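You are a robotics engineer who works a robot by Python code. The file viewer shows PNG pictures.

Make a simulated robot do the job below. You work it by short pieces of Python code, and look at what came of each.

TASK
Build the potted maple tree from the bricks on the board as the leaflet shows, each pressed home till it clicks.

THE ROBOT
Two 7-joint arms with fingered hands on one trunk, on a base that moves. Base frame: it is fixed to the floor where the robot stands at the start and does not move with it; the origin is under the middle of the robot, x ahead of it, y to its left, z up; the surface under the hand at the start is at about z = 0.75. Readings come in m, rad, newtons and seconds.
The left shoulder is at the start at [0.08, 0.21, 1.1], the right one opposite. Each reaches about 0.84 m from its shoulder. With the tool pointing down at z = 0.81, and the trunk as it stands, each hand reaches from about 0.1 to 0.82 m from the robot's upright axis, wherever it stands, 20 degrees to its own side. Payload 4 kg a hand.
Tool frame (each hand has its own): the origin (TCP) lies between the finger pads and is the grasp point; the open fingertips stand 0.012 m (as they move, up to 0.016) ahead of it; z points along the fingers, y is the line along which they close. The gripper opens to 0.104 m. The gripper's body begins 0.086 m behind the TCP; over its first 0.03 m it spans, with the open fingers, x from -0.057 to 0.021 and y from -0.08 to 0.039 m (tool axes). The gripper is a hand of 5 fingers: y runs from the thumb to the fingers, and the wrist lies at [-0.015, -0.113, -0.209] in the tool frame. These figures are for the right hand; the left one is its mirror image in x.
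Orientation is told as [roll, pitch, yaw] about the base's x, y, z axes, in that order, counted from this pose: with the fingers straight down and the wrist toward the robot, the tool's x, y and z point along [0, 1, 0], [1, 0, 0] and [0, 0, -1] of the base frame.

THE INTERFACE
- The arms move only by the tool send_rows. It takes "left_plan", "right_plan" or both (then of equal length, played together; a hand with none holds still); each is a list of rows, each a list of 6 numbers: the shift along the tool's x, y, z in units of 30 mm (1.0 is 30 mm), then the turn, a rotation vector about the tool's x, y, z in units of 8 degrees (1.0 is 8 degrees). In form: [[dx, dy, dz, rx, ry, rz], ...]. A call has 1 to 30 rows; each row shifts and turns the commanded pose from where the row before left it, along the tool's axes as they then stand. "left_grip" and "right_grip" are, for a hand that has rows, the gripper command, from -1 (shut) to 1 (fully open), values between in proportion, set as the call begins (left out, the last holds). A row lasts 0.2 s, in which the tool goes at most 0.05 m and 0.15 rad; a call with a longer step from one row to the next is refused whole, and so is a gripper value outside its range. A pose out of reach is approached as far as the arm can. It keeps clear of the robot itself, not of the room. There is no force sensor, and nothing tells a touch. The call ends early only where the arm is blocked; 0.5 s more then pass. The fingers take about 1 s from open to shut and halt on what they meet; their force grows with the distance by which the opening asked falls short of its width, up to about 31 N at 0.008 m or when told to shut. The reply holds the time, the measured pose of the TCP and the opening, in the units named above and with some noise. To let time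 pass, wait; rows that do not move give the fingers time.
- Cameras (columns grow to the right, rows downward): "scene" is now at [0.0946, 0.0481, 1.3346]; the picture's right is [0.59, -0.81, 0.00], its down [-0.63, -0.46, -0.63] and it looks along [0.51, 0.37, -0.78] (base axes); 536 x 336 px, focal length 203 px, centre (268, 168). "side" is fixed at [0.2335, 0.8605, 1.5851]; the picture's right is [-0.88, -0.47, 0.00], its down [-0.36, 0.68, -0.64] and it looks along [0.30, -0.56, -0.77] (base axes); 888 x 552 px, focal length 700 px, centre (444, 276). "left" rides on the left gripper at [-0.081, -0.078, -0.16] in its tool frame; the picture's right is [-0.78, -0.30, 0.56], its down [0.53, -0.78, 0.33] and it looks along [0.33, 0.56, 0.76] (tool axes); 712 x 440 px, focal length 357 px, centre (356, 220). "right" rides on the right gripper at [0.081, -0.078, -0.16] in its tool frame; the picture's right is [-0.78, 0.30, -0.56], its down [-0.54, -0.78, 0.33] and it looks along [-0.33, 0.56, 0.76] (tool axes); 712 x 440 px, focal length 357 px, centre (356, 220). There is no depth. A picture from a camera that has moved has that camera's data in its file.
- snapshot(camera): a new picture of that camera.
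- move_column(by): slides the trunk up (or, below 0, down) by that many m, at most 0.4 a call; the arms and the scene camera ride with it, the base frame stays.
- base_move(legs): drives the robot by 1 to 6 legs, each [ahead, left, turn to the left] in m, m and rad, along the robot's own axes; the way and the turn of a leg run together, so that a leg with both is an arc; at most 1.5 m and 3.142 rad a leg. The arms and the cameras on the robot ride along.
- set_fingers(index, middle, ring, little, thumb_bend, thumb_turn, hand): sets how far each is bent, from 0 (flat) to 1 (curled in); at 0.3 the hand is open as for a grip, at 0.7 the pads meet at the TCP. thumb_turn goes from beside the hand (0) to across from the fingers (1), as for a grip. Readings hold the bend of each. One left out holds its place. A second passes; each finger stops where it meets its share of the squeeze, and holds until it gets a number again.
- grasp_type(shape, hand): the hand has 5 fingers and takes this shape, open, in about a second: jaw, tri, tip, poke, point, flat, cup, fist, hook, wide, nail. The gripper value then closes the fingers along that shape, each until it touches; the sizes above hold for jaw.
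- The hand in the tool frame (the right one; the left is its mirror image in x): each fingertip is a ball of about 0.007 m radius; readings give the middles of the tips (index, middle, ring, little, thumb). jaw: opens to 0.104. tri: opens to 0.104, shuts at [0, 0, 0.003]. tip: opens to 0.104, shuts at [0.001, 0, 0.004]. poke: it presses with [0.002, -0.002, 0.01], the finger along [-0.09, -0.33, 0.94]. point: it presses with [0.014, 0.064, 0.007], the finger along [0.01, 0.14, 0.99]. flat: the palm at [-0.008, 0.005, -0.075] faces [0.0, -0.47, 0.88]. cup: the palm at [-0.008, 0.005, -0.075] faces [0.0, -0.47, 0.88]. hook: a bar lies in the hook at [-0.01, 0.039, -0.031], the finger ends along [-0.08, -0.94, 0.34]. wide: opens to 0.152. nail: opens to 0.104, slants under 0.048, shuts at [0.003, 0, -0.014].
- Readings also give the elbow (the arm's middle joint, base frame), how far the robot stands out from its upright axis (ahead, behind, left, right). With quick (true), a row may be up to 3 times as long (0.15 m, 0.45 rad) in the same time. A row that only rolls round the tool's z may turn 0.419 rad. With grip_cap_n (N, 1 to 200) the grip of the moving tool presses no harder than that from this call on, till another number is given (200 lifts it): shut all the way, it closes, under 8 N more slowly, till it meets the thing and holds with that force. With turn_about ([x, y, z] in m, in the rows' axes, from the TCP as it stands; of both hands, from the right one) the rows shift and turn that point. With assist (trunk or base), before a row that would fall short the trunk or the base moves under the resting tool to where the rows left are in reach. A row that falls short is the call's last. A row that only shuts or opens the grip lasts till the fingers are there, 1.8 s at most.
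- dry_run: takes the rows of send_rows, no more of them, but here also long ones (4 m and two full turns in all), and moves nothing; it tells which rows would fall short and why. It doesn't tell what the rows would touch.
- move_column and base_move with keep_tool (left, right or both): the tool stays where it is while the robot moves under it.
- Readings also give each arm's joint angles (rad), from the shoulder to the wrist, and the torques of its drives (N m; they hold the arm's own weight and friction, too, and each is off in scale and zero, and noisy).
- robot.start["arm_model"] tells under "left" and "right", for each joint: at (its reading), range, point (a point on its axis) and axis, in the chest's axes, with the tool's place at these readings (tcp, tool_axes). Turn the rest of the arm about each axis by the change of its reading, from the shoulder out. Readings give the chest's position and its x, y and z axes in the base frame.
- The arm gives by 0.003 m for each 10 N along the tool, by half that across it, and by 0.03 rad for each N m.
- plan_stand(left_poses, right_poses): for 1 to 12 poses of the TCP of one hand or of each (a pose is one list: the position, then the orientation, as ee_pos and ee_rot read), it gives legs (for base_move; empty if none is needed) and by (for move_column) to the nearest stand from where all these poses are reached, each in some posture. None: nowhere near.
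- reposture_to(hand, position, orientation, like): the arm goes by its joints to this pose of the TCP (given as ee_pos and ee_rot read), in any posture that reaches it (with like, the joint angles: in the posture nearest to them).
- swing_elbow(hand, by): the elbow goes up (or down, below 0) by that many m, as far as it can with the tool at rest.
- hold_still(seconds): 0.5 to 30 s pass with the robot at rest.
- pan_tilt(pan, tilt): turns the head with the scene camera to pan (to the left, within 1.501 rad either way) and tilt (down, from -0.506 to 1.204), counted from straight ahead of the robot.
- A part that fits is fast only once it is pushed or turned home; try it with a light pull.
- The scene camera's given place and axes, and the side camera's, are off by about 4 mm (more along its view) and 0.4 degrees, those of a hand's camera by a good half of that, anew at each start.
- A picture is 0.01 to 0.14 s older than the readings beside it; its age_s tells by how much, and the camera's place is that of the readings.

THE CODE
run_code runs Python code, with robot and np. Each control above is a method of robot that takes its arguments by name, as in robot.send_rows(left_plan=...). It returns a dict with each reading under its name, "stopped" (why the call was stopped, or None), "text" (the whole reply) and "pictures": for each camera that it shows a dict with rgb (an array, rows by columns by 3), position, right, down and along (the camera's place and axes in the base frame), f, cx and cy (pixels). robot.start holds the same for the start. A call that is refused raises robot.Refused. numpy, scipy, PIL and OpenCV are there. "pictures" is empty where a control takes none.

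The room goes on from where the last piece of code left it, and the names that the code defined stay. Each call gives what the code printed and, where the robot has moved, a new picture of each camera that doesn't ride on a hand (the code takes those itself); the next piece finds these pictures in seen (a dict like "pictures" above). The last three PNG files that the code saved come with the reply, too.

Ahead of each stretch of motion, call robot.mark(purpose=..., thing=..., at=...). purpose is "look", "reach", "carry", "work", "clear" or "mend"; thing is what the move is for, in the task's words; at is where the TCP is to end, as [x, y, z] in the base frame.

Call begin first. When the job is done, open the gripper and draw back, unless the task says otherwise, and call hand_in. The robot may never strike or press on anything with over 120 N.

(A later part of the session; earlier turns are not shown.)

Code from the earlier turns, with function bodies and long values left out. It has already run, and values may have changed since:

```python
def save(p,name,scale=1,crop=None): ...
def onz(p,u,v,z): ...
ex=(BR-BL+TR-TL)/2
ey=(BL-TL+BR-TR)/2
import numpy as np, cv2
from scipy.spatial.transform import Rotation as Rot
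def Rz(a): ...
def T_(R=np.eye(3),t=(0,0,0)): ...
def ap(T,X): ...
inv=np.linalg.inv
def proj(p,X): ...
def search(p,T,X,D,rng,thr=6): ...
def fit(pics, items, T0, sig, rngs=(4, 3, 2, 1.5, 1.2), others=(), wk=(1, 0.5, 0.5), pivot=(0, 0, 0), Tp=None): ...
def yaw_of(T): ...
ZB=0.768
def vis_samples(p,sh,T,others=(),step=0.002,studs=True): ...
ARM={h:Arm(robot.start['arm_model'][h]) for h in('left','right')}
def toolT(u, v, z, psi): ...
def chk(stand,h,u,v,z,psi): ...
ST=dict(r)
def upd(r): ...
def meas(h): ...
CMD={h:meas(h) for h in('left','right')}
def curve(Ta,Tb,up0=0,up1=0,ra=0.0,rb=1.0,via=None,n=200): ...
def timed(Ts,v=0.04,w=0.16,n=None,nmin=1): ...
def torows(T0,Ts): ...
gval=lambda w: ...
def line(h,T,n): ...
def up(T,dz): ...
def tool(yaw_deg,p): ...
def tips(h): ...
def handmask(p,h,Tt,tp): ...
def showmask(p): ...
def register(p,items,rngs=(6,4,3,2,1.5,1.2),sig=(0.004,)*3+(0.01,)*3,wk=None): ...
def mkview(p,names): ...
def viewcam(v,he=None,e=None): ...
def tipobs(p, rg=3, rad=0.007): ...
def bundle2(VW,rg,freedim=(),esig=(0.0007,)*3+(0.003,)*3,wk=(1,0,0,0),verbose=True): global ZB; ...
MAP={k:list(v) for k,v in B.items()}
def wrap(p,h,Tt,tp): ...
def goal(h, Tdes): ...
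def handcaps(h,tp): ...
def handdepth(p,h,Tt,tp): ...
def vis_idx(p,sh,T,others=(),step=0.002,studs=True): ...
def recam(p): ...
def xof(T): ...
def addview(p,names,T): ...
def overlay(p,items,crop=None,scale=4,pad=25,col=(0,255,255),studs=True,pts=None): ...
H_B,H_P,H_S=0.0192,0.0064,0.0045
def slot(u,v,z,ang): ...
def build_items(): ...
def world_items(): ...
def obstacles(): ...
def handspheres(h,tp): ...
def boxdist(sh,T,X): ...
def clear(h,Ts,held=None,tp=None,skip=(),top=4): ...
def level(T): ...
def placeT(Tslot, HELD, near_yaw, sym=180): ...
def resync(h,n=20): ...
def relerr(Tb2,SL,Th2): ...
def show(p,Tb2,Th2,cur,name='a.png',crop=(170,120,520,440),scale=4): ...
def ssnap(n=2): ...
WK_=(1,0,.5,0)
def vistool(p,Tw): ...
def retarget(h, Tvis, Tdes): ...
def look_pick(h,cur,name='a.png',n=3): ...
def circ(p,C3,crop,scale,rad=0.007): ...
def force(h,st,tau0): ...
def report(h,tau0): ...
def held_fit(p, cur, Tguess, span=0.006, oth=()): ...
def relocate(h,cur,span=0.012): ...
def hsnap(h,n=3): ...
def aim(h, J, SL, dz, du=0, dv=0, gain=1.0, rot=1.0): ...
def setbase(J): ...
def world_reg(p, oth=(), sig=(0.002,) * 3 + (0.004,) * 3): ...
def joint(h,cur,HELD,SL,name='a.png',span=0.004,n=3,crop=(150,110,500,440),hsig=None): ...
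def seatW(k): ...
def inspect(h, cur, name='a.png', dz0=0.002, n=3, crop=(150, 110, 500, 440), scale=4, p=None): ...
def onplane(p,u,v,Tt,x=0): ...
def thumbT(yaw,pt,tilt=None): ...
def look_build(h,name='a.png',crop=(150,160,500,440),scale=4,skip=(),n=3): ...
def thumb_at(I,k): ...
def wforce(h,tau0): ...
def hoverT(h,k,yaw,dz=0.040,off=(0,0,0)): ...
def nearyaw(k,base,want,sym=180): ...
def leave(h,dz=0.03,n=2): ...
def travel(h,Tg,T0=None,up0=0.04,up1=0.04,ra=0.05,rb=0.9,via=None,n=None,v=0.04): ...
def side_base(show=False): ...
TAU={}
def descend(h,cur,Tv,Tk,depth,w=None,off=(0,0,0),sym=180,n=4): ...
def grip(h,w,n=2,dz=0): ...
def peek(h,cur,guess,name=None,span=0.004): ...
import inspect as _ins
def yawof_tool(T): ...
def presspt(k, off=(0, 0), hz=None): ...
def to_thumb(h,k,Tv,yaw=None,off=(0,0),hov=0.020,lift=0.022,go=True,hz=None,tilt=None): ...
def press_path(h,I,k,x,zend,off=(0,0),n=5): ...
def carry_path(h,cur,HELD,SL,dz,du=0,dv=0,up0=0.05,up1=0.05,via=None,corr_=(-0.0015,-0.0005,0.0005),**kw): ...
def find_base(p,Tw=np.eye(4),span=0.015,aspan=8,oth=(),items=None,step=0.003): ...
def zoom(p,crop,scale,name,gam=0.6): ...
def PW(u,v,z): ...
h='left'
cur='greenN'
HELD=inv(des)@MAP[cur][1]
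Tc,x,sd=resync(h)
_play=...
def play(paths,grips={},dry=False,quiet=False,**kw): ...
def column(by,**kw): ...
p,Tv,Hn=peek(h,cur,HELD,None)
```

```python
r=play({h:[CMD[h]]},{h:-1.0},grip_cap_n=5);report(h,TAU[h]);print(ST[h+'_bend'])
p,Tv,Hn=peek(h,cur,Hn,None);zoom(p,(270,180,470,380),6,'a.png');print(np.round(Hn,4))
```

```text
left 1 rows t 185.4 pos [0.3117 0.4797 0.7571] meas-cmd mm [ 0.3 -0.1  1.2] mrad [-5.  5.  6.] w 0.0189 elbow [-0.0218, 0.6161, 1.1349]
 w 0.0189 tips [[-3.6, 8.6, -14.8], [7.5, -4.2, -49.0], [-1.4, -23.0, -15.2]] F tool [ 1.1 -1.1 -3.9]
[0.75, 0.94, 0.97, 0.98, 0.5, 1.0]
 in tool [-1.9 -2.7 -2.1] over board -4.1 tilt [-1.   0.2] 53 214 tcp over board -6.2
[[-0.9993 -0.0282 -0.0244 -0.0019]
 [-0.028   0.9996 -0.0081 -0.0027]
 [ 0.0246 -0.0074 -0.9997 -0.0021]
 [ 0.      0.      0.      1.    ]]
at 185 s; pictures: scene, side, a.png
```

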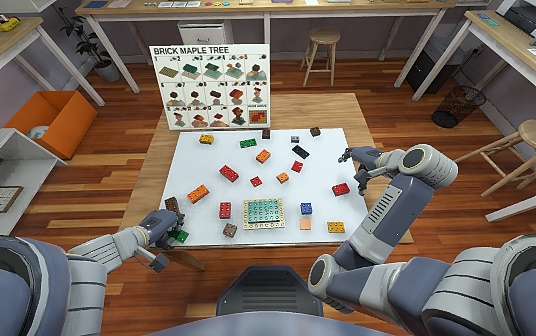

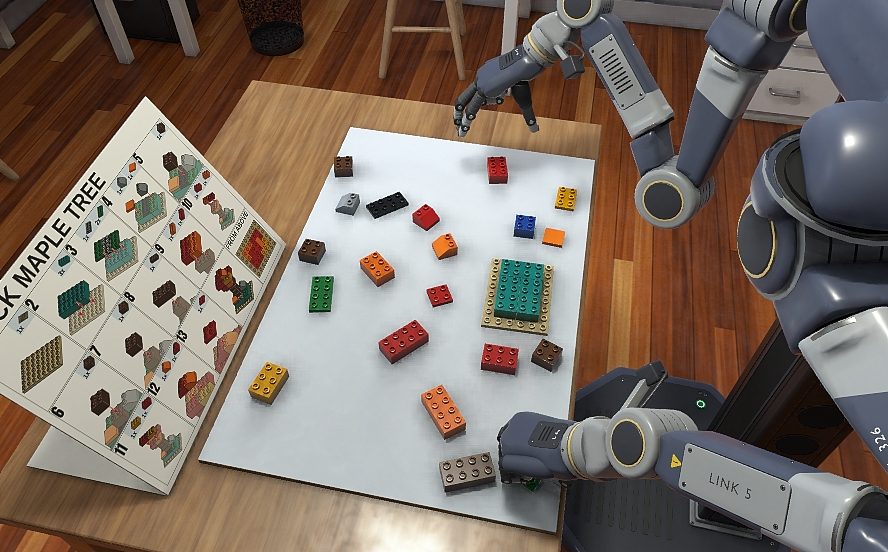

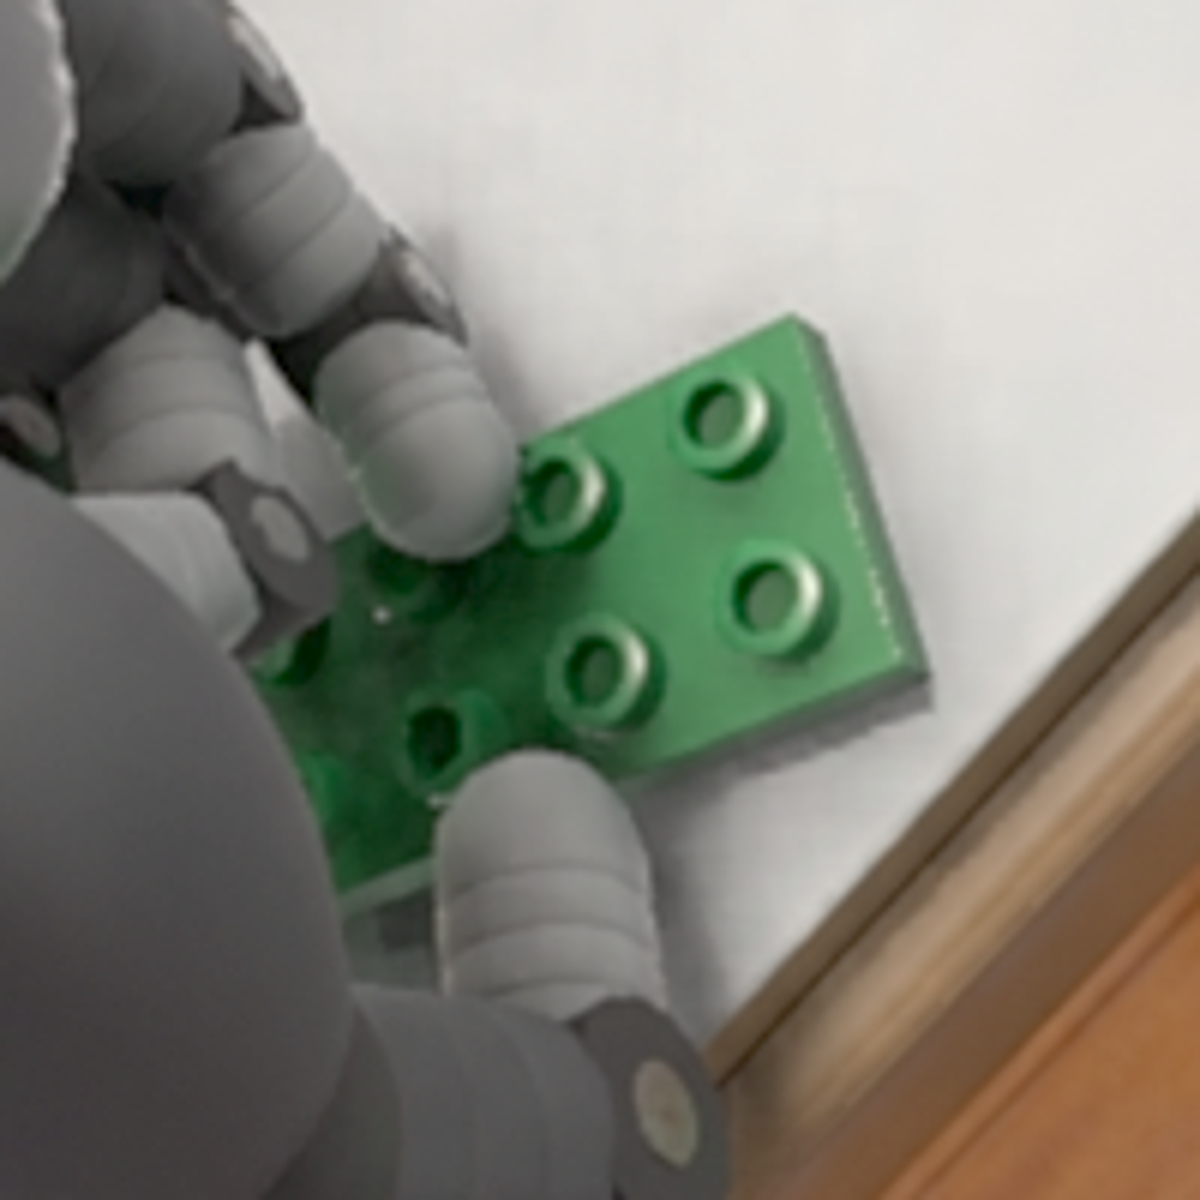

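```python
def held_wide(p,cur,Hg,ys=np.arange(-0.009,0.0091,0.003),zs=(-0.004,-0.002,0,0.002,0.004),xs=(-0.003,0,0.003),rzs=(-12,-6,0,6,12),rys=(0,),rxs=(0,),top=5):
    sh=MAP[cur][0];Tt=p['tool'];T0=Tt@Hg;X,D,K=vis_samples(p,sh,T0);m=(K==0)|(K==2);X=X[m][::2];D=D[m][::2];res=[]
    for rz in rzs:
     for ry in rys:
      for rx in rxs:
        Rr=Rot.from_euler('xyz',[rx,ry,rz],degrees=True).as_matrix()
        for dx in xs:
         for dy in ys:
          for dz in zs:
            Hh=T_(Rr@Hg[:3,:3],Hg[:3,3]+[dx,dy,dz]);T=Tt@Hh;q,n,w=search(p,T,X,D,2.0)
            rr=((proj(p,ap(T,X))-q)*n).sum(1);res.append(((w*np.exp(-rr**2/2)).mean(),len(res),T))
    res.sort(key=lambda a:-a[0]);best=None
    for sc,_,T in res[:top]:
        T2,i=fit([p],[(sh,np.eye(4))],T,(.003,.003,.003,.1,.1,.1),(3,2,1.5,1.2,1.2),wk=WK_,pivot=(0,0,sh.h*0.6))
        if best is None or i['good']/i['n']>best[1]['good']/best[1]['n']:best=(T2,i)
    Hn=inv(Tt)@best[0];print('  wide: in tool',np.round(Hn[:3,3]*1000,1),'rot vs guess (tool axes)',np.round(np.degrees(Rot.from_matrix(Hn[:3,:3]@Hg[:3,:3].T).as_rotvec()),1),best[1]['good'],best[1]['n'])
    return Hn
Hg=HELD.copy();Hg[:3,3]=[-0.0016,-0.005,-0.0062]
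Hn=held_wide(p,cur,Hg,zs=(0,))
SL=slot(2,3,H_P+H_B,90);Tt,a=placeT(MAP['base'][1]@SL,Hn,-75)
robot.mark(purpose='carry',thing='green 2x4 plate',at=[float(a) for a in Tt[:3,3]])
r=play({h:leave(h,0.016,2)});report(h,TAU[h])
p=hsnap(h);H2=held_wide(p,cur,Hn,ys=(-.003,0,.003),zs=(-.002,0,.002,.004,.008,.012,.016),xs=(0,),rzs=(-5,0,5),rys=(-10,0,10))
save(overlay(p,[(MAP[cur][0],p['tool']@H2)],(270,180,470,380),6),'a.png')
```

```text
wide: in tool [-6.6 -5.8 -9.5] rot vs guess (tool axes) [-4.8 -3.2  8.8] 74 227
left 2 rows t 186.3 pos [0.3121 0.4798 0.7701] meas-cmd mm [ 0.7  0.  -1.8] mrad [-6.  4.  6.] w 0.0017 elbow [-0.0196, 0.6171, 1.1534]
 w 0.0017 tips [[-3.8, 3.9, -13.1], [8.3, -4.0, -47.2], [-2.1, -12.8, -14.7]] F tool [ 0.3 -2.7 -4.8]
  wide: in tool [-5.6 -2.5 -6.2] rot vs guess (tool axes) [ 3.7 11.8 -0.6] 76 193
at 186 s; pictures: scene, side, a.png
```

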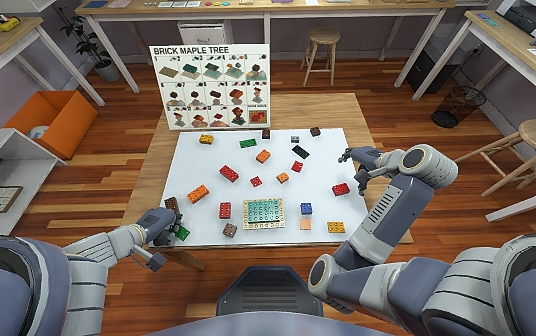

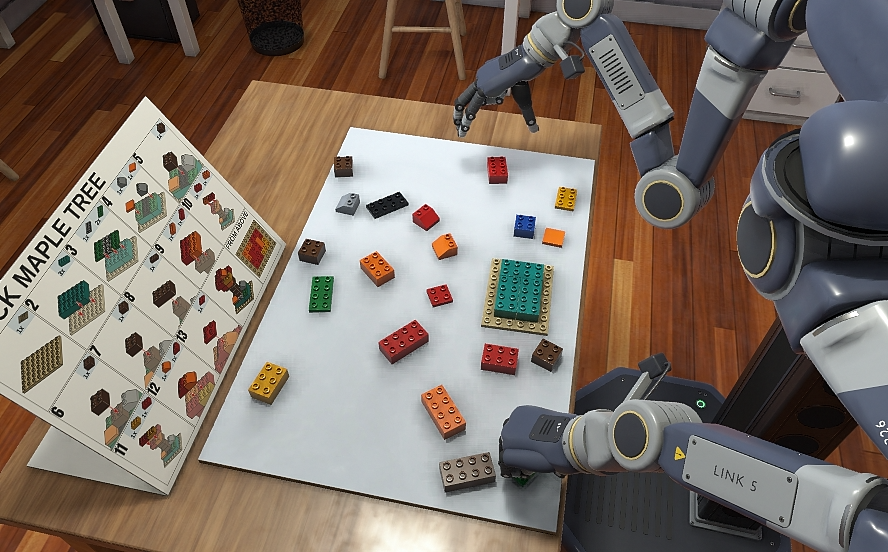

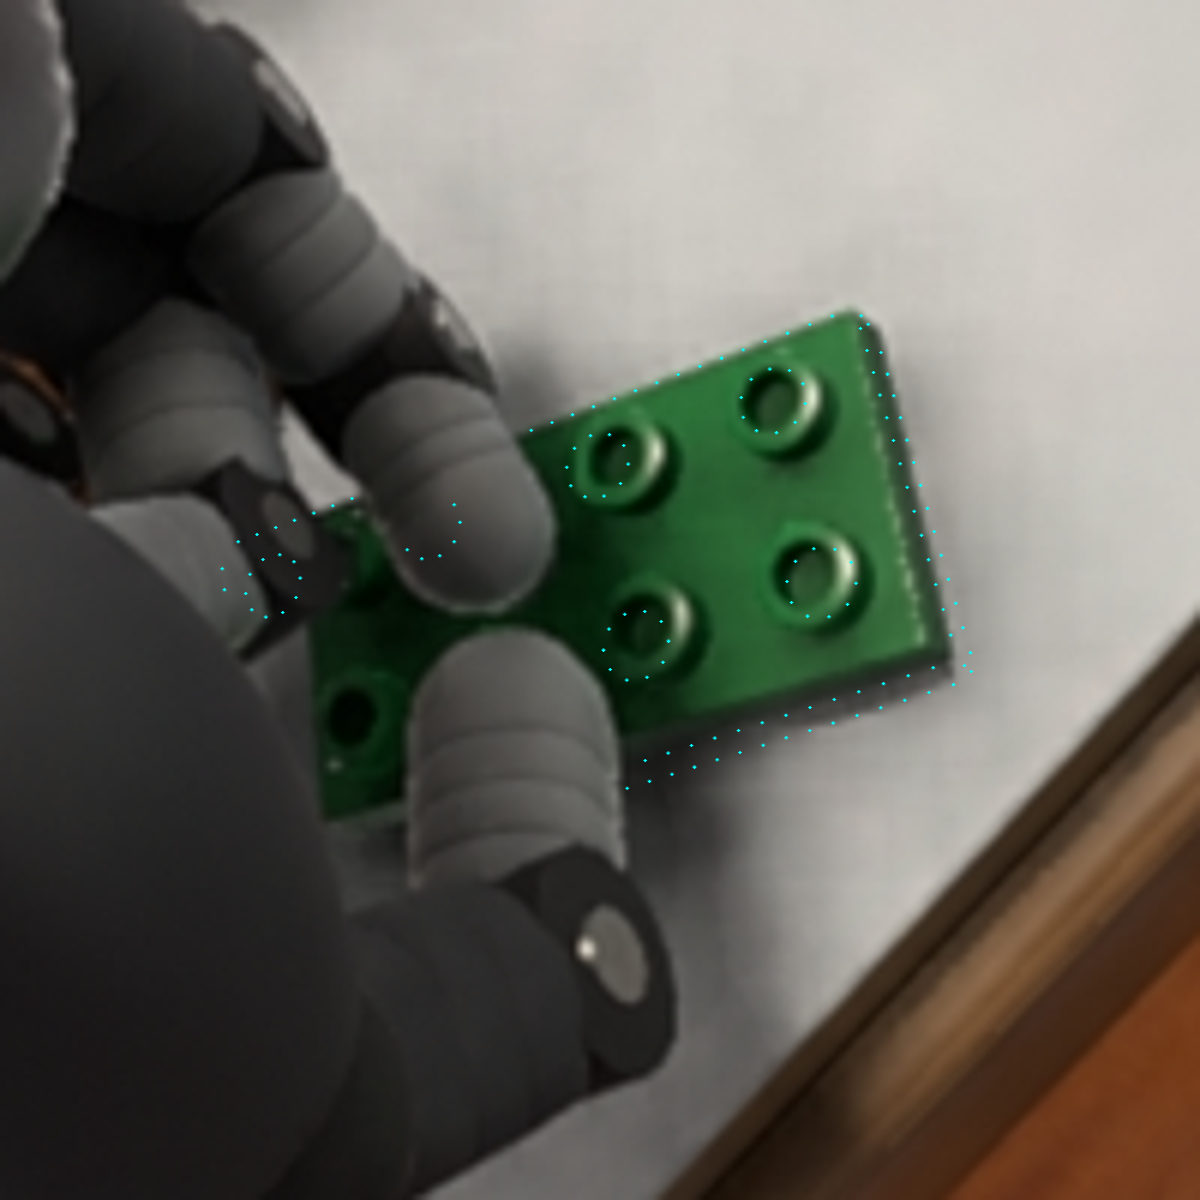

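```python
def find_loose(p,cur,Tw=np.eye(4),span=0.012,aspan=24,step=0.003,astep=4,top=6):
    sh,T0=MAP[cur];T0=Tw@T0;X,D,K=vis_samples(p,sh,T0);m=(K==0)|(K==2);X=X[m][::2];D=D[m][::2];res=[]
    for a in np.arange(-aspan,aspan+1e-9,astep):
        for du in np.arange(-span,span+1e-9,step):
            for dv in np.arange(-span,span+1e-9,step):
                T=T0@T_(Rz(np.radians(a)),(du,dv,0));q,n,w=search(p,T,X,D,2.5)
                rr=((proj(p,ap(T,X))-q)*n).sum(1);res.append(((w*np.exp(-rr**2/3)).mean(),len(res),T))
    res.sort(key=lambda a:-a[0]);best=None
    for sc,_,T in res[:top]:
        T2,i=fit([p],[(sh,np.eye(4))],T,(.003,.003,.0002,.002,.002,.1),(4,3,2,1.5,1.2),wk=WK_)
        if best is None or i['good']/i['n']>best[1]['good']/best[1]['n']:best=(T2,i)
    print('  found',np.round(xof(inv(T0)@best[0])*1000,1),best[1]['good'],best[1]['n'])
    T=level(inv(Tw)@best[0]);T[2,3]=ZB;return T
def wreg(p,cur):
    oth=[it for k,it in obstacles().items() if k!=cur]
    return fit([p],oth,np.eye(4),(0.002,)*3+(0.003,)*3,(5,3,2,1.5,1.2),wk=WK_,pivot=p['tool'][:3,3])[0]
p=hsnap(h);Tw=wreg(p,cur);Tk=find_loose(p,cur,Tw);Tv=vistool(p,Tw);MAP[cur][1]=Tk
save(overlay(p,[(MAP[cur][0],Tw@Tk)],(270,180,470,380),5),'a.png')
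print(yaw_of(Tk),'tcp over board',Tv[2,3]-ZB,'brick in tool',ap(inv(Tv),Tk[:3,3]))
print([m for m in dir(ARM['left']) if not m.startswith('_')]);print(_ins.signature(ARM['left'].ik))
for l in ST['text'].split('\n'):
    if 'left' in l and ('joint' in l):print(l)
```

```text
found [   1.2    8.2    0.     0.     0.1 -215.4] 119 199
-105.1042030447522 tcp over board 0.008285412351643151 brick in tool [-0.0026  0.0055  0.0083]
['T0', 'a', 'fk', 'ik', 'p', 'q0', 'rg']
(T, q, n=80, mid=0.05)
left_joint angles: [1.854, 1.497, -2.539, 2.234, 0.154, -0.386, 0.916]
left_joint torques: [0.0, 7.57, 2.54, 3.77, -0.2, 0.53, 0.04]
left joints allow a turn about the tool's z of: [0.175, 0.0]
at 186 s; pictures: a.png
```

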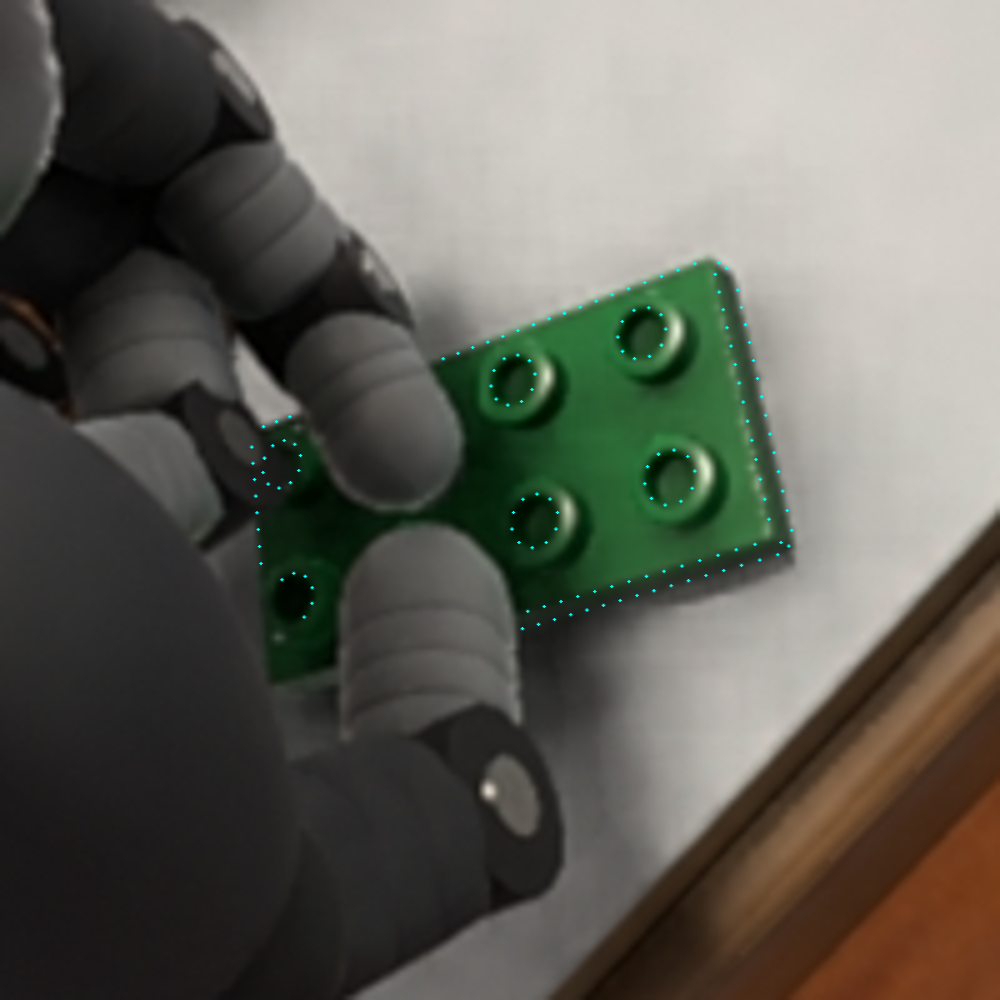

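```python
def chestT(dz=0): return T_(np.array(ST['chest axes']).T,np.array(ST['chest position'])+[0,0,dz])
q=np.array(ST[h+'_joint angles'])
print(ARM[h].fk(q)[0][:3,3],(inv(chestT())@meas(h))[:3,3])
y=nearyaw(cur,90,0);des=tool(y,np.r_[Tk[:2,3],ZB-0.0105])
for dz in (-0.06,-0.03,0,0.03,0.06,0.1):
    o=ARM[h].ik(inv(chestT(dz))@des,q);print(dz,[np.round(a,3) for a in o] if isinstance(o,tuple) else np.round(o,2))
pa=[up(des,0.025),up(des,0.015),up(des,0.005),des]
d=play({h:[up(CMD[h],0.004),tool(y/2,np.r_[Tk[:2,3],ZB+0.015])]+pa},dry=True)
print(clear(h,pa,tp=np.array([[-.001,.028,-.014],[.01,-.004,-.047],[.025,-.007,-.056],[.036,-.008,-.062],[-.001,-.028,-.015]]),skip=(cur,)))
# slant of the last phalanges, from the picture
for nm,uv_,x in (('index DIP',(270+430/6,180+315/6),-0.012),('thumb IP',(270+620/6,180+955/6),-0.012)):
    print(nm,np.round(np.array(onplane(p,uv_[0],uv_[1],p['tool'],x))*1000,1))
print(np.round(p['tips'][[0,4]]*1000,1))
```

```text
[ 0.2682  0.2748 -0.3833] [ 0.2709  0.2753 -0.3856]
-0.06 [array([ 1.701,  1.756, -2.477,  2.27 ,  0.39 , -0.177,  0.785]), np.float64(0.0), array([[ 0.078,  0.208,  0.071],
       [ 0.078,  0.208,  0.001],
       [ 0.066,  0.295,  0.017],
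       [ 0.028,  0.495,  0.072],
       [ 0.074,  0.434,  0.011],
       [ 0.183,  0.341, -0.134],
       [ 0.22 ,  0.32 , -0.19 ]])]
-0.03 [array([ 1.704,  1.633, -2.527,  2.198,  0.292, -0.203,  0.794]), np.float64(0.0), array([[ 0.078,  0.208,  0.071],
       [ 0.078,  0.208,  0.001],
       [ 0.066,  0.297,  0.006],
       [ 0.027,  0.502,  0.036],
       [ 0.074,  0.439, -0.022],
       [ 0.183,  0.341, -0.164],
       [ 0.22 ,  0.32 , -0.22 ]])]
0 [array([ 1.711,  1.522, -2.566,  2.119,  0.219, -0.212,  0.787]), np.float64(0.001), array([[ 0.078,  0.208,  0.071],
       [ 0.078,  0.208,  0.001],
       [ 0.065,  0.297, -0.004],
       [ 0.025,  0.504,  0.003],
       [ 0.074,  0.44 , -0.053],
       [ 0.184,  0.341, -0.194],
       [ 0.22 ,  0.32 , -0.25 ]])]
0.03 [array([ 1.736,  1.412, -2.566,  2.032,  0.236, -0.211,  0.688]), np.float64(0.014), array([[ 0.078,  0.208,  0.071],
       [ 0.078,  0.208,  0.001],
       [ 0.063,  0.295, -0.013],
       [ 0.018,  0.501, -0.03 ],
       [ 0.071,  0.439, -0.084],
       [ 0.188,  0.343, -0.221],
       [ 0.226,  0.322, -0.276]])]
0.06 [array([ 1.755,  1.314, -2.566,  1.94 ,  0.234, -0.196,  0.62 ]), np.float64(0.028), array([[ 0.078,  0.208,  0.071],
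       [ 0.078,  0.208,  0.001],
       [ 0.062,  0.293, -0.022],
       [ 0.014,  0.495, -0.059],
       [ 0.07 ,  0.436, -0.112],
       [ 0.193,  0.345, -0.248],
       [ 0.232,  0.325, -0.302]])]
0.1 [array([ 1.768,  1.199, -2.566,  1.809,  0.202, -0.159,  0.58 ]), np.float64(0.044), array([[ 0.078,  0.208,  0.071],
       [ 0.078,  0.208,  0.001],
       [ 0.062,  0.29 , -0.032],
       [ 0.012,  0.486, -0.092],
       [ 0.072,  0.431, -0.146],
       [ 0.199,  0.349, -0.284],
       [ 0.239,  0.329, -0.337]])]
6 rows every row is in reach
left fingertips at the last pose, as now bent (base frame): [[0.319, 0.473, 0.765], [0.314, 0.487, 0.799], [0.316, 0.503, 0.807], [0.318, 0.514, 0.814], [0.303, 0.479, 0.767]]
Traceback (most recent call last):
  File "code88", line 9, in <module>
    print(clear(h,pa,tp=np.array([[-.001,.028,-.014],[.01,-.004,-.047],[.025,-.007,-.056],[.036,-.008,-.062],[-.001,-.028,-.015]]),skip=(cur,)))
          ~~~~~^^^^^^^^^^^^^^^^^^^^^^^^^^^^^^^^^^^^^^^^^^^^^^^^^^^^^^^^^^^^^^^^^^^^^^^^^^^^^^^^^^^^^^^^^^^^^^^^^^^^^^^^^^^^^^^^^^^^^^^^^^^^^^^^
ValueError: setting an array element with a sequence. The requested array has an inhomogeneous shape after 1 dimensions. The detected shape was (3,) + inhomogeneous part.
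at 186 s; pictures: scene, side
```

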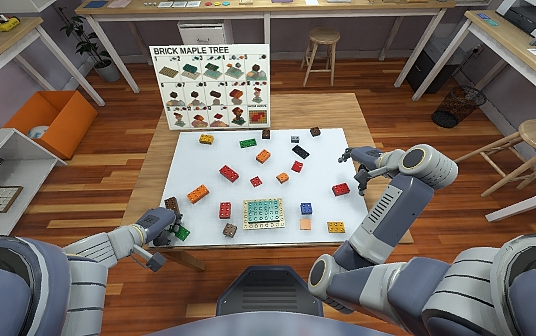

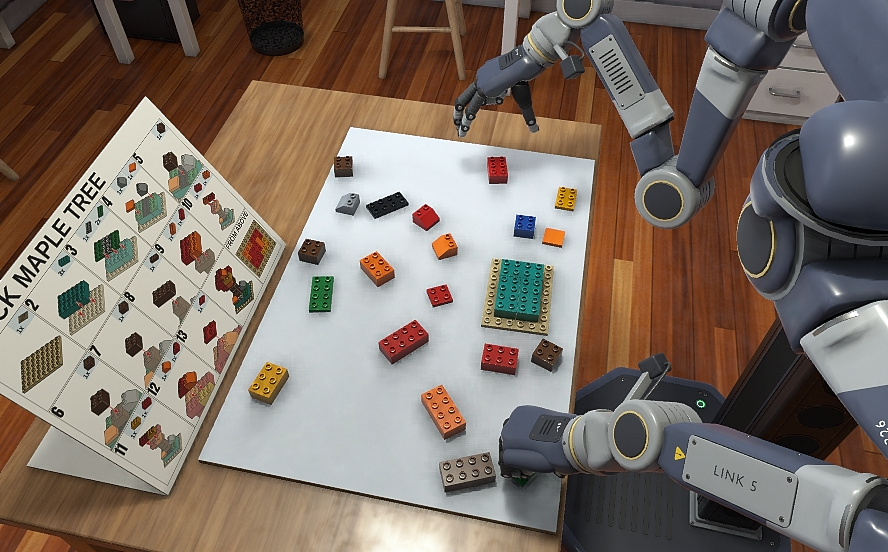

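```python
import dis
import io,contextlib
buf=io.StringIO()
with contextlib.redirect_stdout(buf): dis.dis(clear)
L=buf.getvalue().split('\n');idx=[i for i,l in enumerate(L) if '(o)' in l or '(o ' in l]
for i in idx[:2]: print('\n'.join(l[-60:] for l in L[max(0,i-14):i+75]));break
print(ex,ey)
s=ssnap(1)
for uv_ in ((166,494),(285,246)):print(onz(s,uv_[0],uv_[1],0.75))
```

```text
CALL                     1
                BINARY_OP                2 (//)
                CALL                     1
                LOAD_CONST               9 (4)
                BINARY_OP               11 (/)
                BUILD_TUPLE              3
                CALL                     1
                POP_TOP
                JUMP_BACKWARD          120 (to L22)

  37   L24:     END_FOR
                POP_TOP

  40            LOAD_FAST               18 (X)
                LOAD_GLOBAL             54 (o)
                BINARY_OP               10 (-)
                LOAD_GLOBAL             56 (ex)
                BINARY_OP                4 (@)
                LOAD_GLOBAL             56 (ex)
                LOAD_GLOBAL             56 (ex)
                BINARY_OP                4 (@)
                BINARY_OP               11 (/)
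                STORE_FAST              14 (a)
                LOAD_FAST               18 (X)
                LOAD_GLOBAL             54 (o)
                BINARY_OP               10 (-)
                LOAD_GLOBAL             58 (ey)
                BINARY_OP                4 (@)
                LOAD_GLOBAL             58 (ey)
                LOAD_GLOBAL             58 (ey)
                BINARY_OP                4 (@)
                BINARY_OP               11 (/)
                STORE_FAST              15 (b)
                LOAD_GLOBAL              4 (np)
                LOAD_ATTR               60 (linalg)
               LOAD_ATTR               63 (norm + NULL|self)
                LOAD_FAST               18 (X)
                LOAD_GLOBAL             54 (o)
                LOAD_GLOBAL              4 (np)
               LOAD_ATTR               65 (clip + NULL|self)
                LOAD_FAST               14 (a)
                LOAD_CONST               4 (0)
                LOAD_CONST               2 (1)
                CALL                     3
                LOAD_CONST               0 (None)
                LOAD_CONST               0 (None)
                BUILD_SLICE              2
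                LOAD_CONST               0 (None)
                BUILD_TUPLE              2
                BINARY_SUBSCR
                LOAD_GLOBAL             56 (ex)
                BINARY_OP                5 (*)
                BINARY_OP                0 (+)
                LOAD_GLOBAL              4 (np)
               LOAD_ATTR               65 (clip + NULL|self)
                LOAD_FAST               15 (b)
                LOAD_CONST               4 (0)
                LOAD_CONST               2 (1)
                CALL                     3
                LOAD_CONST               0 (None)
                LOAD_CONST               0 (None)
                BUILD_SLICE              2
                LOAD_CONST               0 (None)
                BUILD_TUPLE              2
                BINARY_SUBSCR
                LOAD_GLOBAL             58 (ey)
                BINARY_OP                5 (*)
                BINARY_OP                0 (+)
                BINARY_OP               10 (-)
                LOAD_CONST               2 (1)
                LOAD_CONST              10 (('axis',))
                CALL_KW                  2
                LOAD_FAST               19 (rr)
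                BINARY_OP               10 (-)
                STORE_FAST              22 (d)

  41            LOAD_FAST               20 (out)
             LOAD_ATTR               49 (append + NULL|self)
                LOAD_GLOBAL             51 (round + NULL)
                LOAD_GLOBAL             53 (float + NULL)
                LOAD_FAST               22 (d)
                LOAD_ATTR               67 (min + NULL|self)
                CALL                     0
                CALL                     1
                LOAD_CONST               8 (1000)
                BINARY_OP                5 (*)
                LOAD_CONST               2 (1)
                CALL                     2
                LOAD_CONST              11 ('leaflet')
[ 0.1145 -0.4078  0.0055] [-0.1457 -0.0462 -0.26  ]
[0.6949 0.721  0.75  ]
[0.8111 0.3178 0.75  ]
at 186 s; pictures: none, as the robot has not moved
```

```python
LEAF=(np.array([0.6949,0.721,0.75])-ey,ex.copy(),ey.copy());print(proj(s,np.array([LEAF[0]+LEAF[1]])))
if '_clear' not in globals(): _clear=clear
def clear(*a,**k):
    global o,ex,ey
    o,ex,ey=LEAF;return _clear(*a,**k)
TPN={'left':np.array([[-.001,.028,-.014],[.01,-.004,-.047],[.025,-.007,-.056],[.036,-.008,-.062],[-.001,-.028,-.015]])};TPN['right']=TPN['left']*[-1,1,1]
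print(clear(h,pa,tp=TPN[h],skip=(cur,)))
for nm,uv_,x in (('index DIP',(270+430/6,180+275/6),-0.011),('thumb IP',(270+612/6,180+955/6),-0.011)):
    print(nm,np.round(np.array(onplane(p,uv_[0],uv_[1],p['tool'],x))*1000,1))
print(np.round(p['tips'][[0,4]]*1000,1))
```

```text
[[144.5705  95.9771]]
[(0.1, 'brown24', 3.0), (37.0, 'or24', 3.0), (84.5, 'red23N', 3.0), (111.6, 'brownN', 3.0)]
index DIP [-11.   24.7 -22.8]
thumb IP [-11.  -37.5 -30.6]
[[ -3.8   3.9 -13.1]
 [ -2.1 -12.8 -14.7]]
at 186 s; pictures: none, as the robot has not moved
```

```python
sh,Tb_=MAP['brown24'];C=np.array([[sx*0.032,sy*0.016,0.019] for sx in(-1,1) for sy in(-1,1)])
print(np.round(ap(inv(des)@Tb_,C)*1000,1))
C_,R_=handspheres(h,TPN[h])[:2] if isinstance(handspheres(h,TPN[h]),tuple) else (handspheres(h,TPN[h]),None)
dd=boxdist(sh,Tb_,ap(des,C_))-R_;i=np.argsort(dd)[:5];print(np.round(C_[i]*1000,1),np.round(R_[i]*1000,1),np.round(dd[i]*1000,1))
```

```text
[[102.4  49.5 -29.5]
 [ 84.3  75.9 -29.5]
 [ 49.6  13.4 -29.5]
 [ 31.5  39.8 -29.5]]
Traceback (most recent call last):
  File "code92", line 4, in <module>
    dd=boxdist(sh,Tb_,ap(des,C_))-R_;i=np.argsort(dd)[:5];print(np.round(C_[i]*1000,1),np.round(R_[i]*1000,1),np.round(dd[i]*1000,1))
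                      ~~^^^^^^^^
ValueError: matmul: Input operand 1 has a mismatch in its core dimension 0, with gufunc signature (n?,k),(k,m?)->(n?,m?) (size 3 is different from 4)
at 186 s; pictures: none, as the robot has not moved
```

```python
S=np.array(handspheres(h,TPN[h]));dd=boxdist(sh,Tb_,ap(des,S[:,:3]))-S[:,3];i=np.argsort(dd)[:6];print(np.round(S[i]*1000,1),np.round(dd[i]*1000,1))
print(np.round(np.array([np.r_[a,b,c] for a,b,c in handcaps(h,TPN[h])])*1000,0))
```

```text
[[ 40.   25.  -45.   11. ]
 [ 40.    5.  -40.   11. ]
 [ 25.   25.  -45.   11. ]
 [ 25.    5.  -40.   11. ]
 [  9.   35.  -48.3  11. ]
 [  9.   35.  -48.3   9. ]] [ 0.1  3.4  6.9 15.1 16.5 18.5]
[[ -1.  22. -82.  -1.  50. -53.  11.]
 [ -1.  50. -53.  -1.  44. -31.   9.]
 [ -1.  44. -31.  -1.  30. -16.   7.]
 [  8.  22. -82.   9.  35. -48.  11.]
 [  9.  35. -48.  10.  19. -44.   9.]
 [ 10.  19. -44.  10.  -2. -49.   7.]
 [  0. -12. -96.  -0. -41. -69.  16.]
 [ -0. -41. -69.  -1. -43. -37.  10.]
 [ -1. -43. -37.  -1. -29. -17.   8.]]
at 186 s; pictures: none, as the robot has not moved
```

```python
robot.mark(purpose='mend',thing='green 2x4 plate, grip anew lower',at=[float(a) for a in des[:3,3]])
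des1=up(des,0.0175);des1[:3,3]-=des1[:3,:3]@np.array([-0.001,-0.001,0]);G=retarget(h,Tv,des1)
pa=timed(curve(CMD[h],G,n=20),n=3)
r=play({h:pa},{h:gval(0.043)});TAU[h]=ST[h+'_joint torques'];report(h,TAU[h]);print(ST[h+'_joint angles'])
p,Tv,Tk,_=look_pick(h,cur,None);zoom(p,(270,180,470,380),5,'a.png')
```

```text
left 3 rows t 187.3 pos [0.318  0.4781 0.7703] meas-cmd mm [ 0.1  0.5 -0.4] mrad [-2. 11.  2.] w 0.0422 elbow [0.0246, 0.6401, 1.1837]
 w 0.0422 tips [[-0.7, 28.5, -14.5], [8.3, -4.0, -47.2], [-1.0, -29.0, -14.9]] F tool [0. 0. 0.]
[1.688, 1.604, -2.552, 2.173, 0.197, -0.209, 0.867]
world [ 0.05 -0.54 -0.54 -0.49  0.09 -0.05] 839 1251 0.26
brick [-0.11 -0.02  0.01  0.07  0.18  0.5 ] 169 264 0.25 sd [0.12 0.14 0.19 1.97 1.96 4.55]
vis-cmd [-0.4  1.2 -0.5] [-0.1  9.8  0.1] brick in tool [-1.9 -0.8  7.4]
at 187 s; pictures: scene, side, a.png
```

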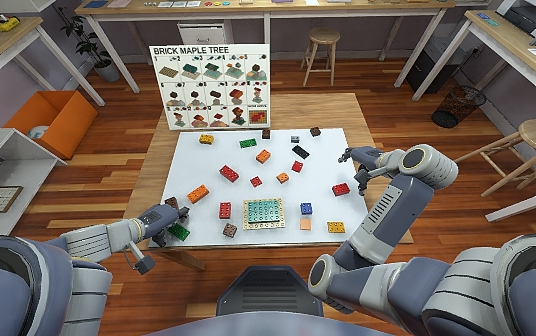

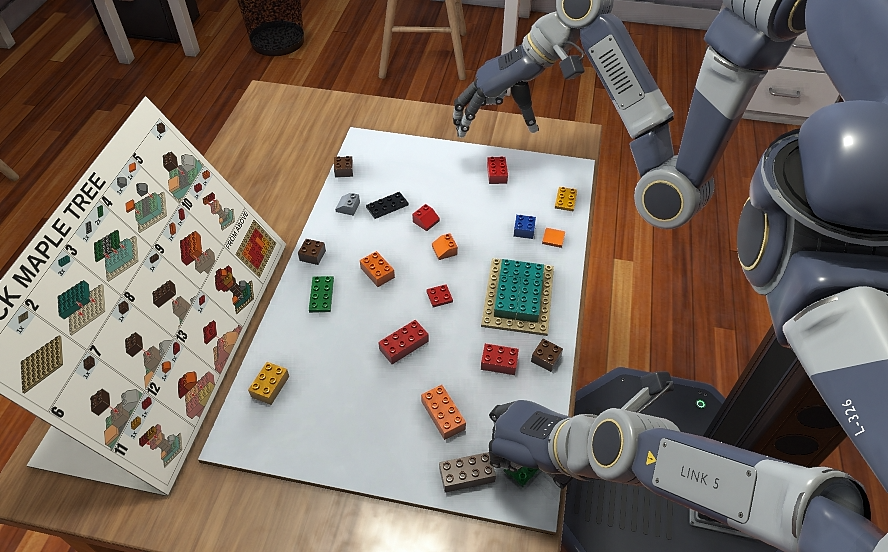

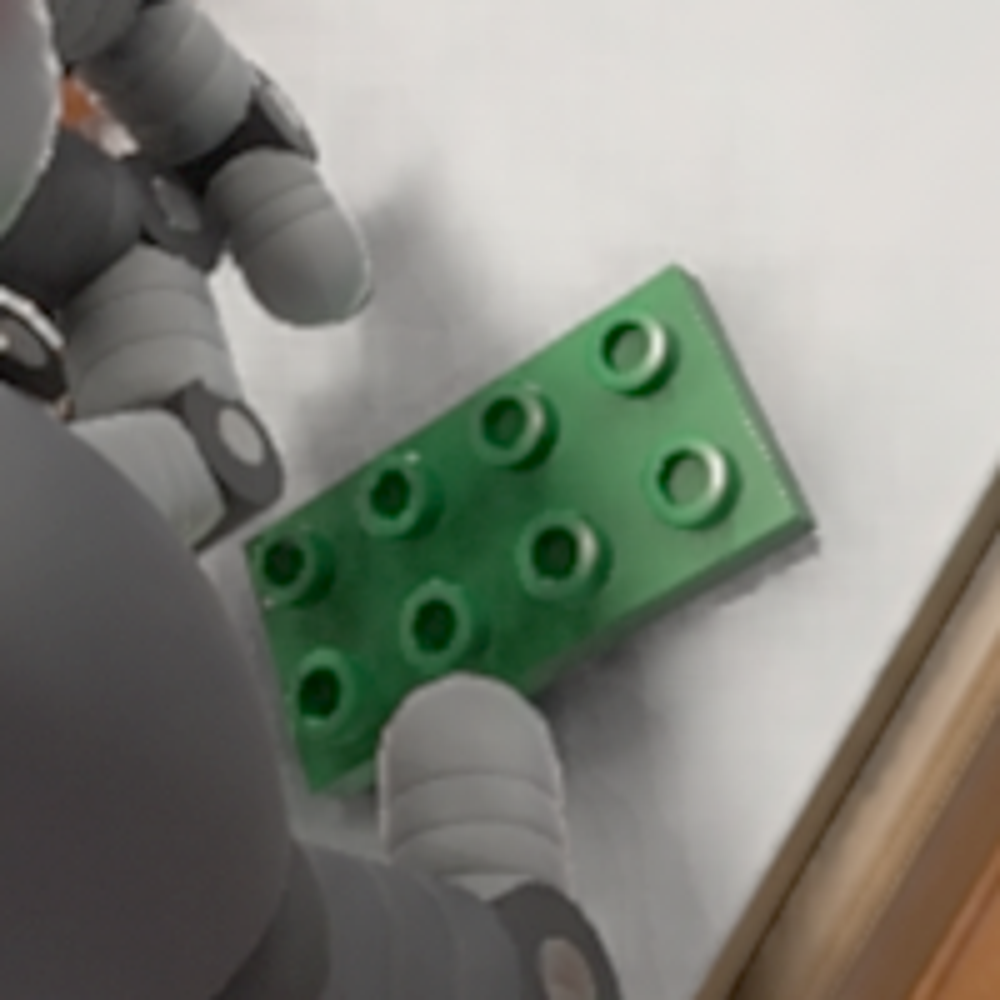

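```python
MAP[cur][1]=level(Tk);Hg=inv(Tv)@Tk
column(-0.018);report(h,TAU[h])
Hg[2,3]-=0.016
p,Tv,Hn=peek(h,cur,Hg,None);zoom(p,(270,180,470,380),5,'a.png');print(np.round(p['tips'][[0,4]]*1000,1))
```

```text
chest [0.1233, 0.143, 1.1394] None [array([-0.2,  1.2,  0.5]), array([-2.7, -2.8,  1.2])]
 w 0.0426 tips [[-0.7, 28.5, -14.5], [8.3, -4.0, -47.2], [-1.0, -29.0, -14.9]] F tool [-0.7 -1.7 -2.2]
 in tool [ -1.9  -1.  -10.1] over board 0.0 tilt [-0.4  0.2] 143 243 tcp over board -10.1
[[ -0.7  28.5 -14.5]
 [ -1.  -29.  -14.9]]
at 188 s; pictures: scene, side, a.png
```

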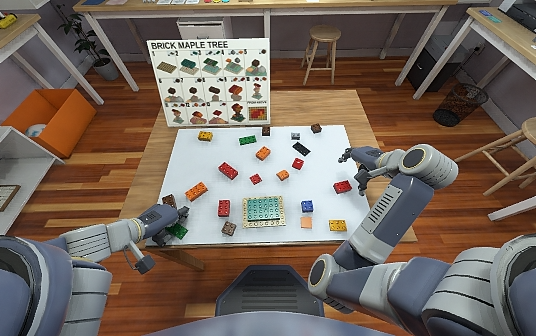

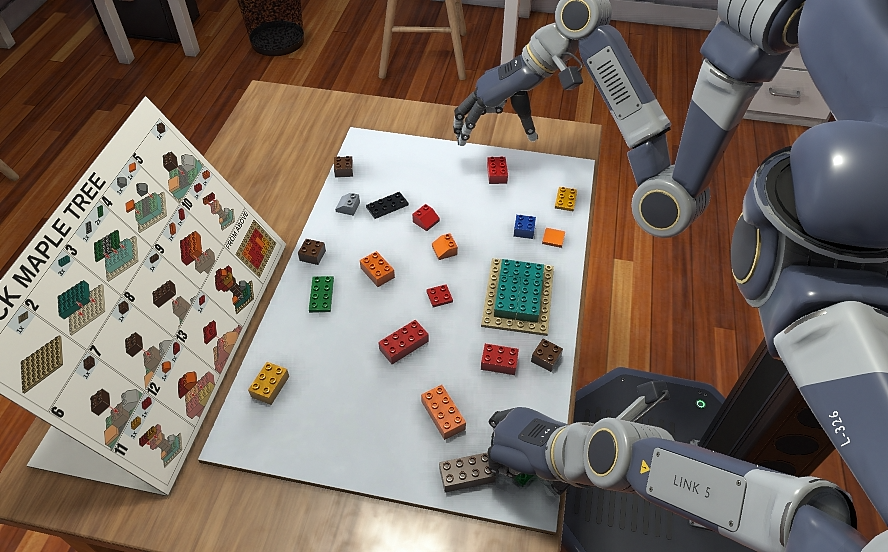

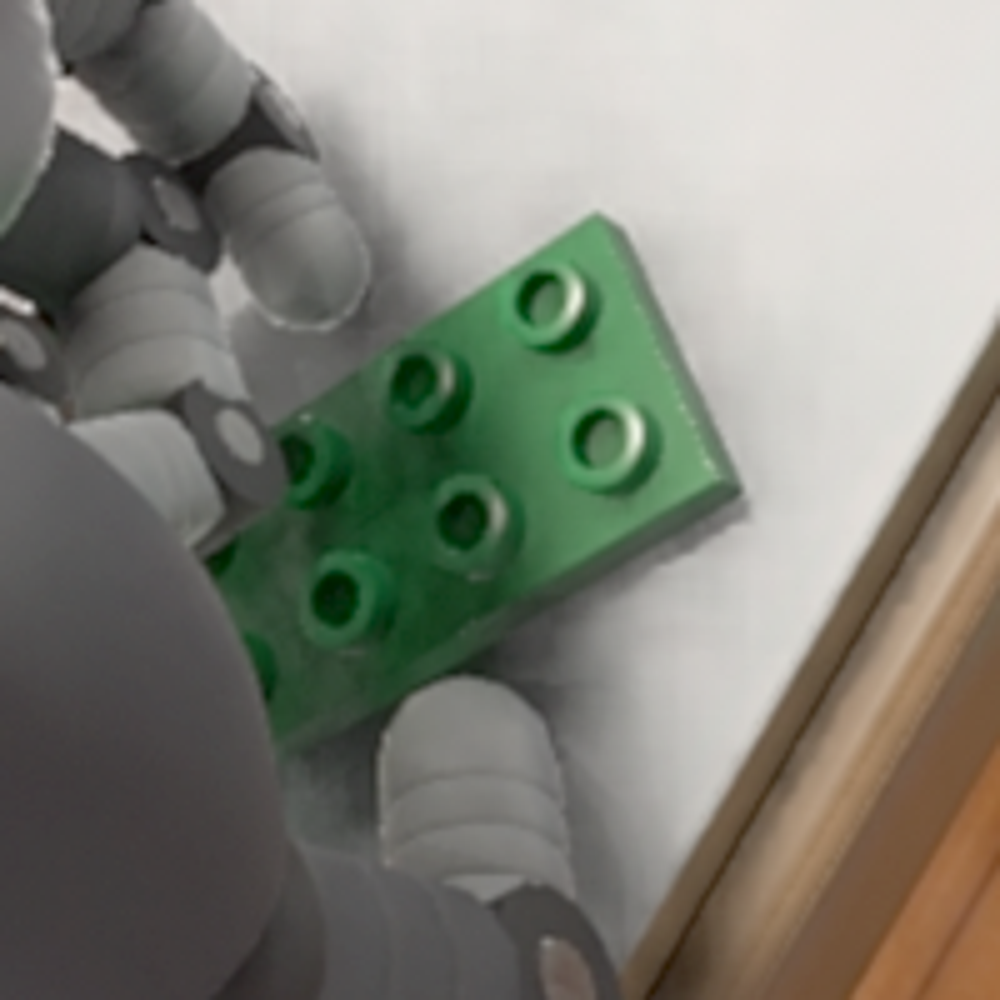

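```python
r=play({h:[up(CMD[h],-0.0012)]*2},{h:gval(0.0255)});report(h,TAU[h])
p,Tv,Hn=peek(h,cur,Hn,None);save(overlay(p,[(MAP[cur][0],p['tool']@Hn)],(270,180,470,380),5),'a.png');print(np.round(p['tips'][[0,4]]*1000,1))
```

```text
left 2 rows t 189.7 pos [0.317 0.478 0.753] meas-cmd mm [-0.9  0.4  1.5] mrad [-3.  9.  4.] w 0.0257 elbow [0.0231, 0.6403, 1.1658]
 w 0.0257 tips [[-2.5, 19.4, -13.9], [8.5, -3.8, -53.3], [-1.8, -22.5, -15.1]] F tool [-0.5 -3.9 -9.3]
 in tool [ -1.4  -1.8 -10.6] over board 1.0 tilt [-0.5 -0.4] 129 219 tcp over board -9.6
[[ -2.5  19.4 -13.9]
 [ -1.8 -22.5 -15.1]]
at 190 s; pictures: scene, side, a.png
```

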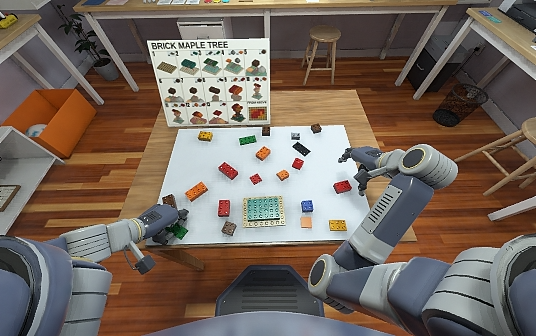

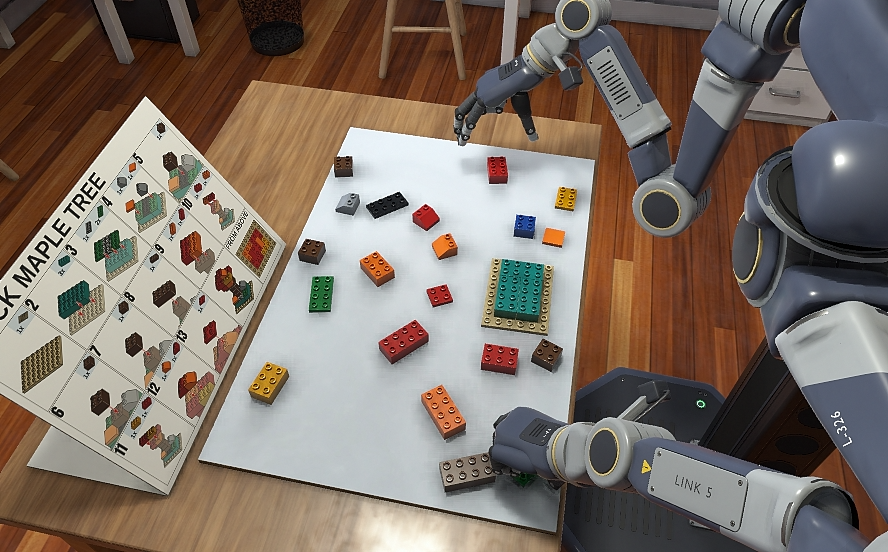

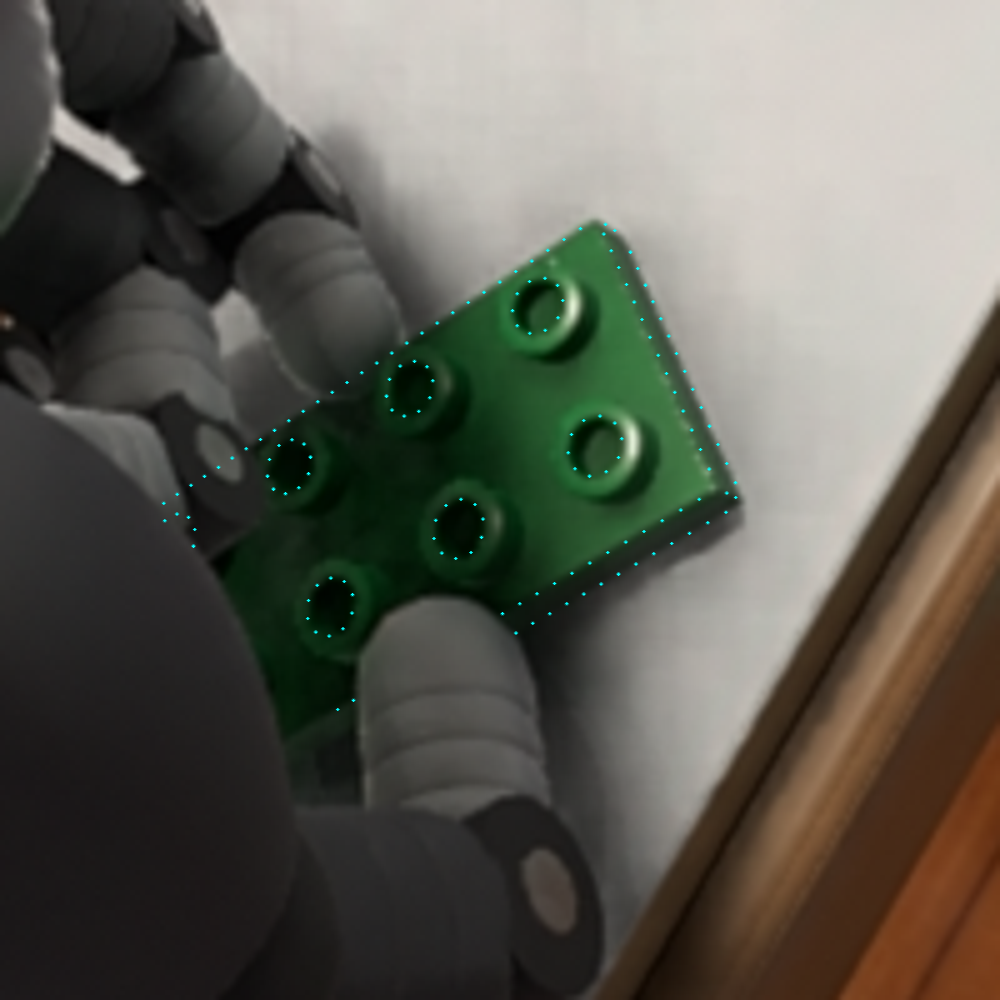

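```python
SL=slot(2,3,H_P+H_B,90);Tt,a=placeT(MAP['base'][1]@SL,Hn,-75)
robot.mark(purpose='carry',thing='green 2x4 plate',at=[float(a) for a in Tt[:3,3]])
r=play({h:leave(h,0.016,2)});report(h,TAU[h])
p,Tv,H2=peek(h,cur,Hn,None);save(overlay(p,[(MAP[cur][0],p['tool']@H2)],(270,180,470,380),5),'a.png')
```

```text
left 2 rows t 191.4 pos [0.318  0.4795 0.7679] meas-cmd mm [0.1 1.9 0.4] mrad [-2. 11.  4.] w 0.0257 elbow [0.0244, 0.6361, 1.182]
 w 0.0257 tips [[-1.4, 20.3, -14.0], [9.0, -4.3, -47.6], [-3.0, -20.7, -15.4]] F tool [-0.4 -1.5 -0.8]
 in tool [-1.8 -3.9 -9.2] over board 13.4 tilt [ 2.3 -1.4] 92 206 tcp over board 4.1
at 191 s; pictures: scene, side, a.png
```

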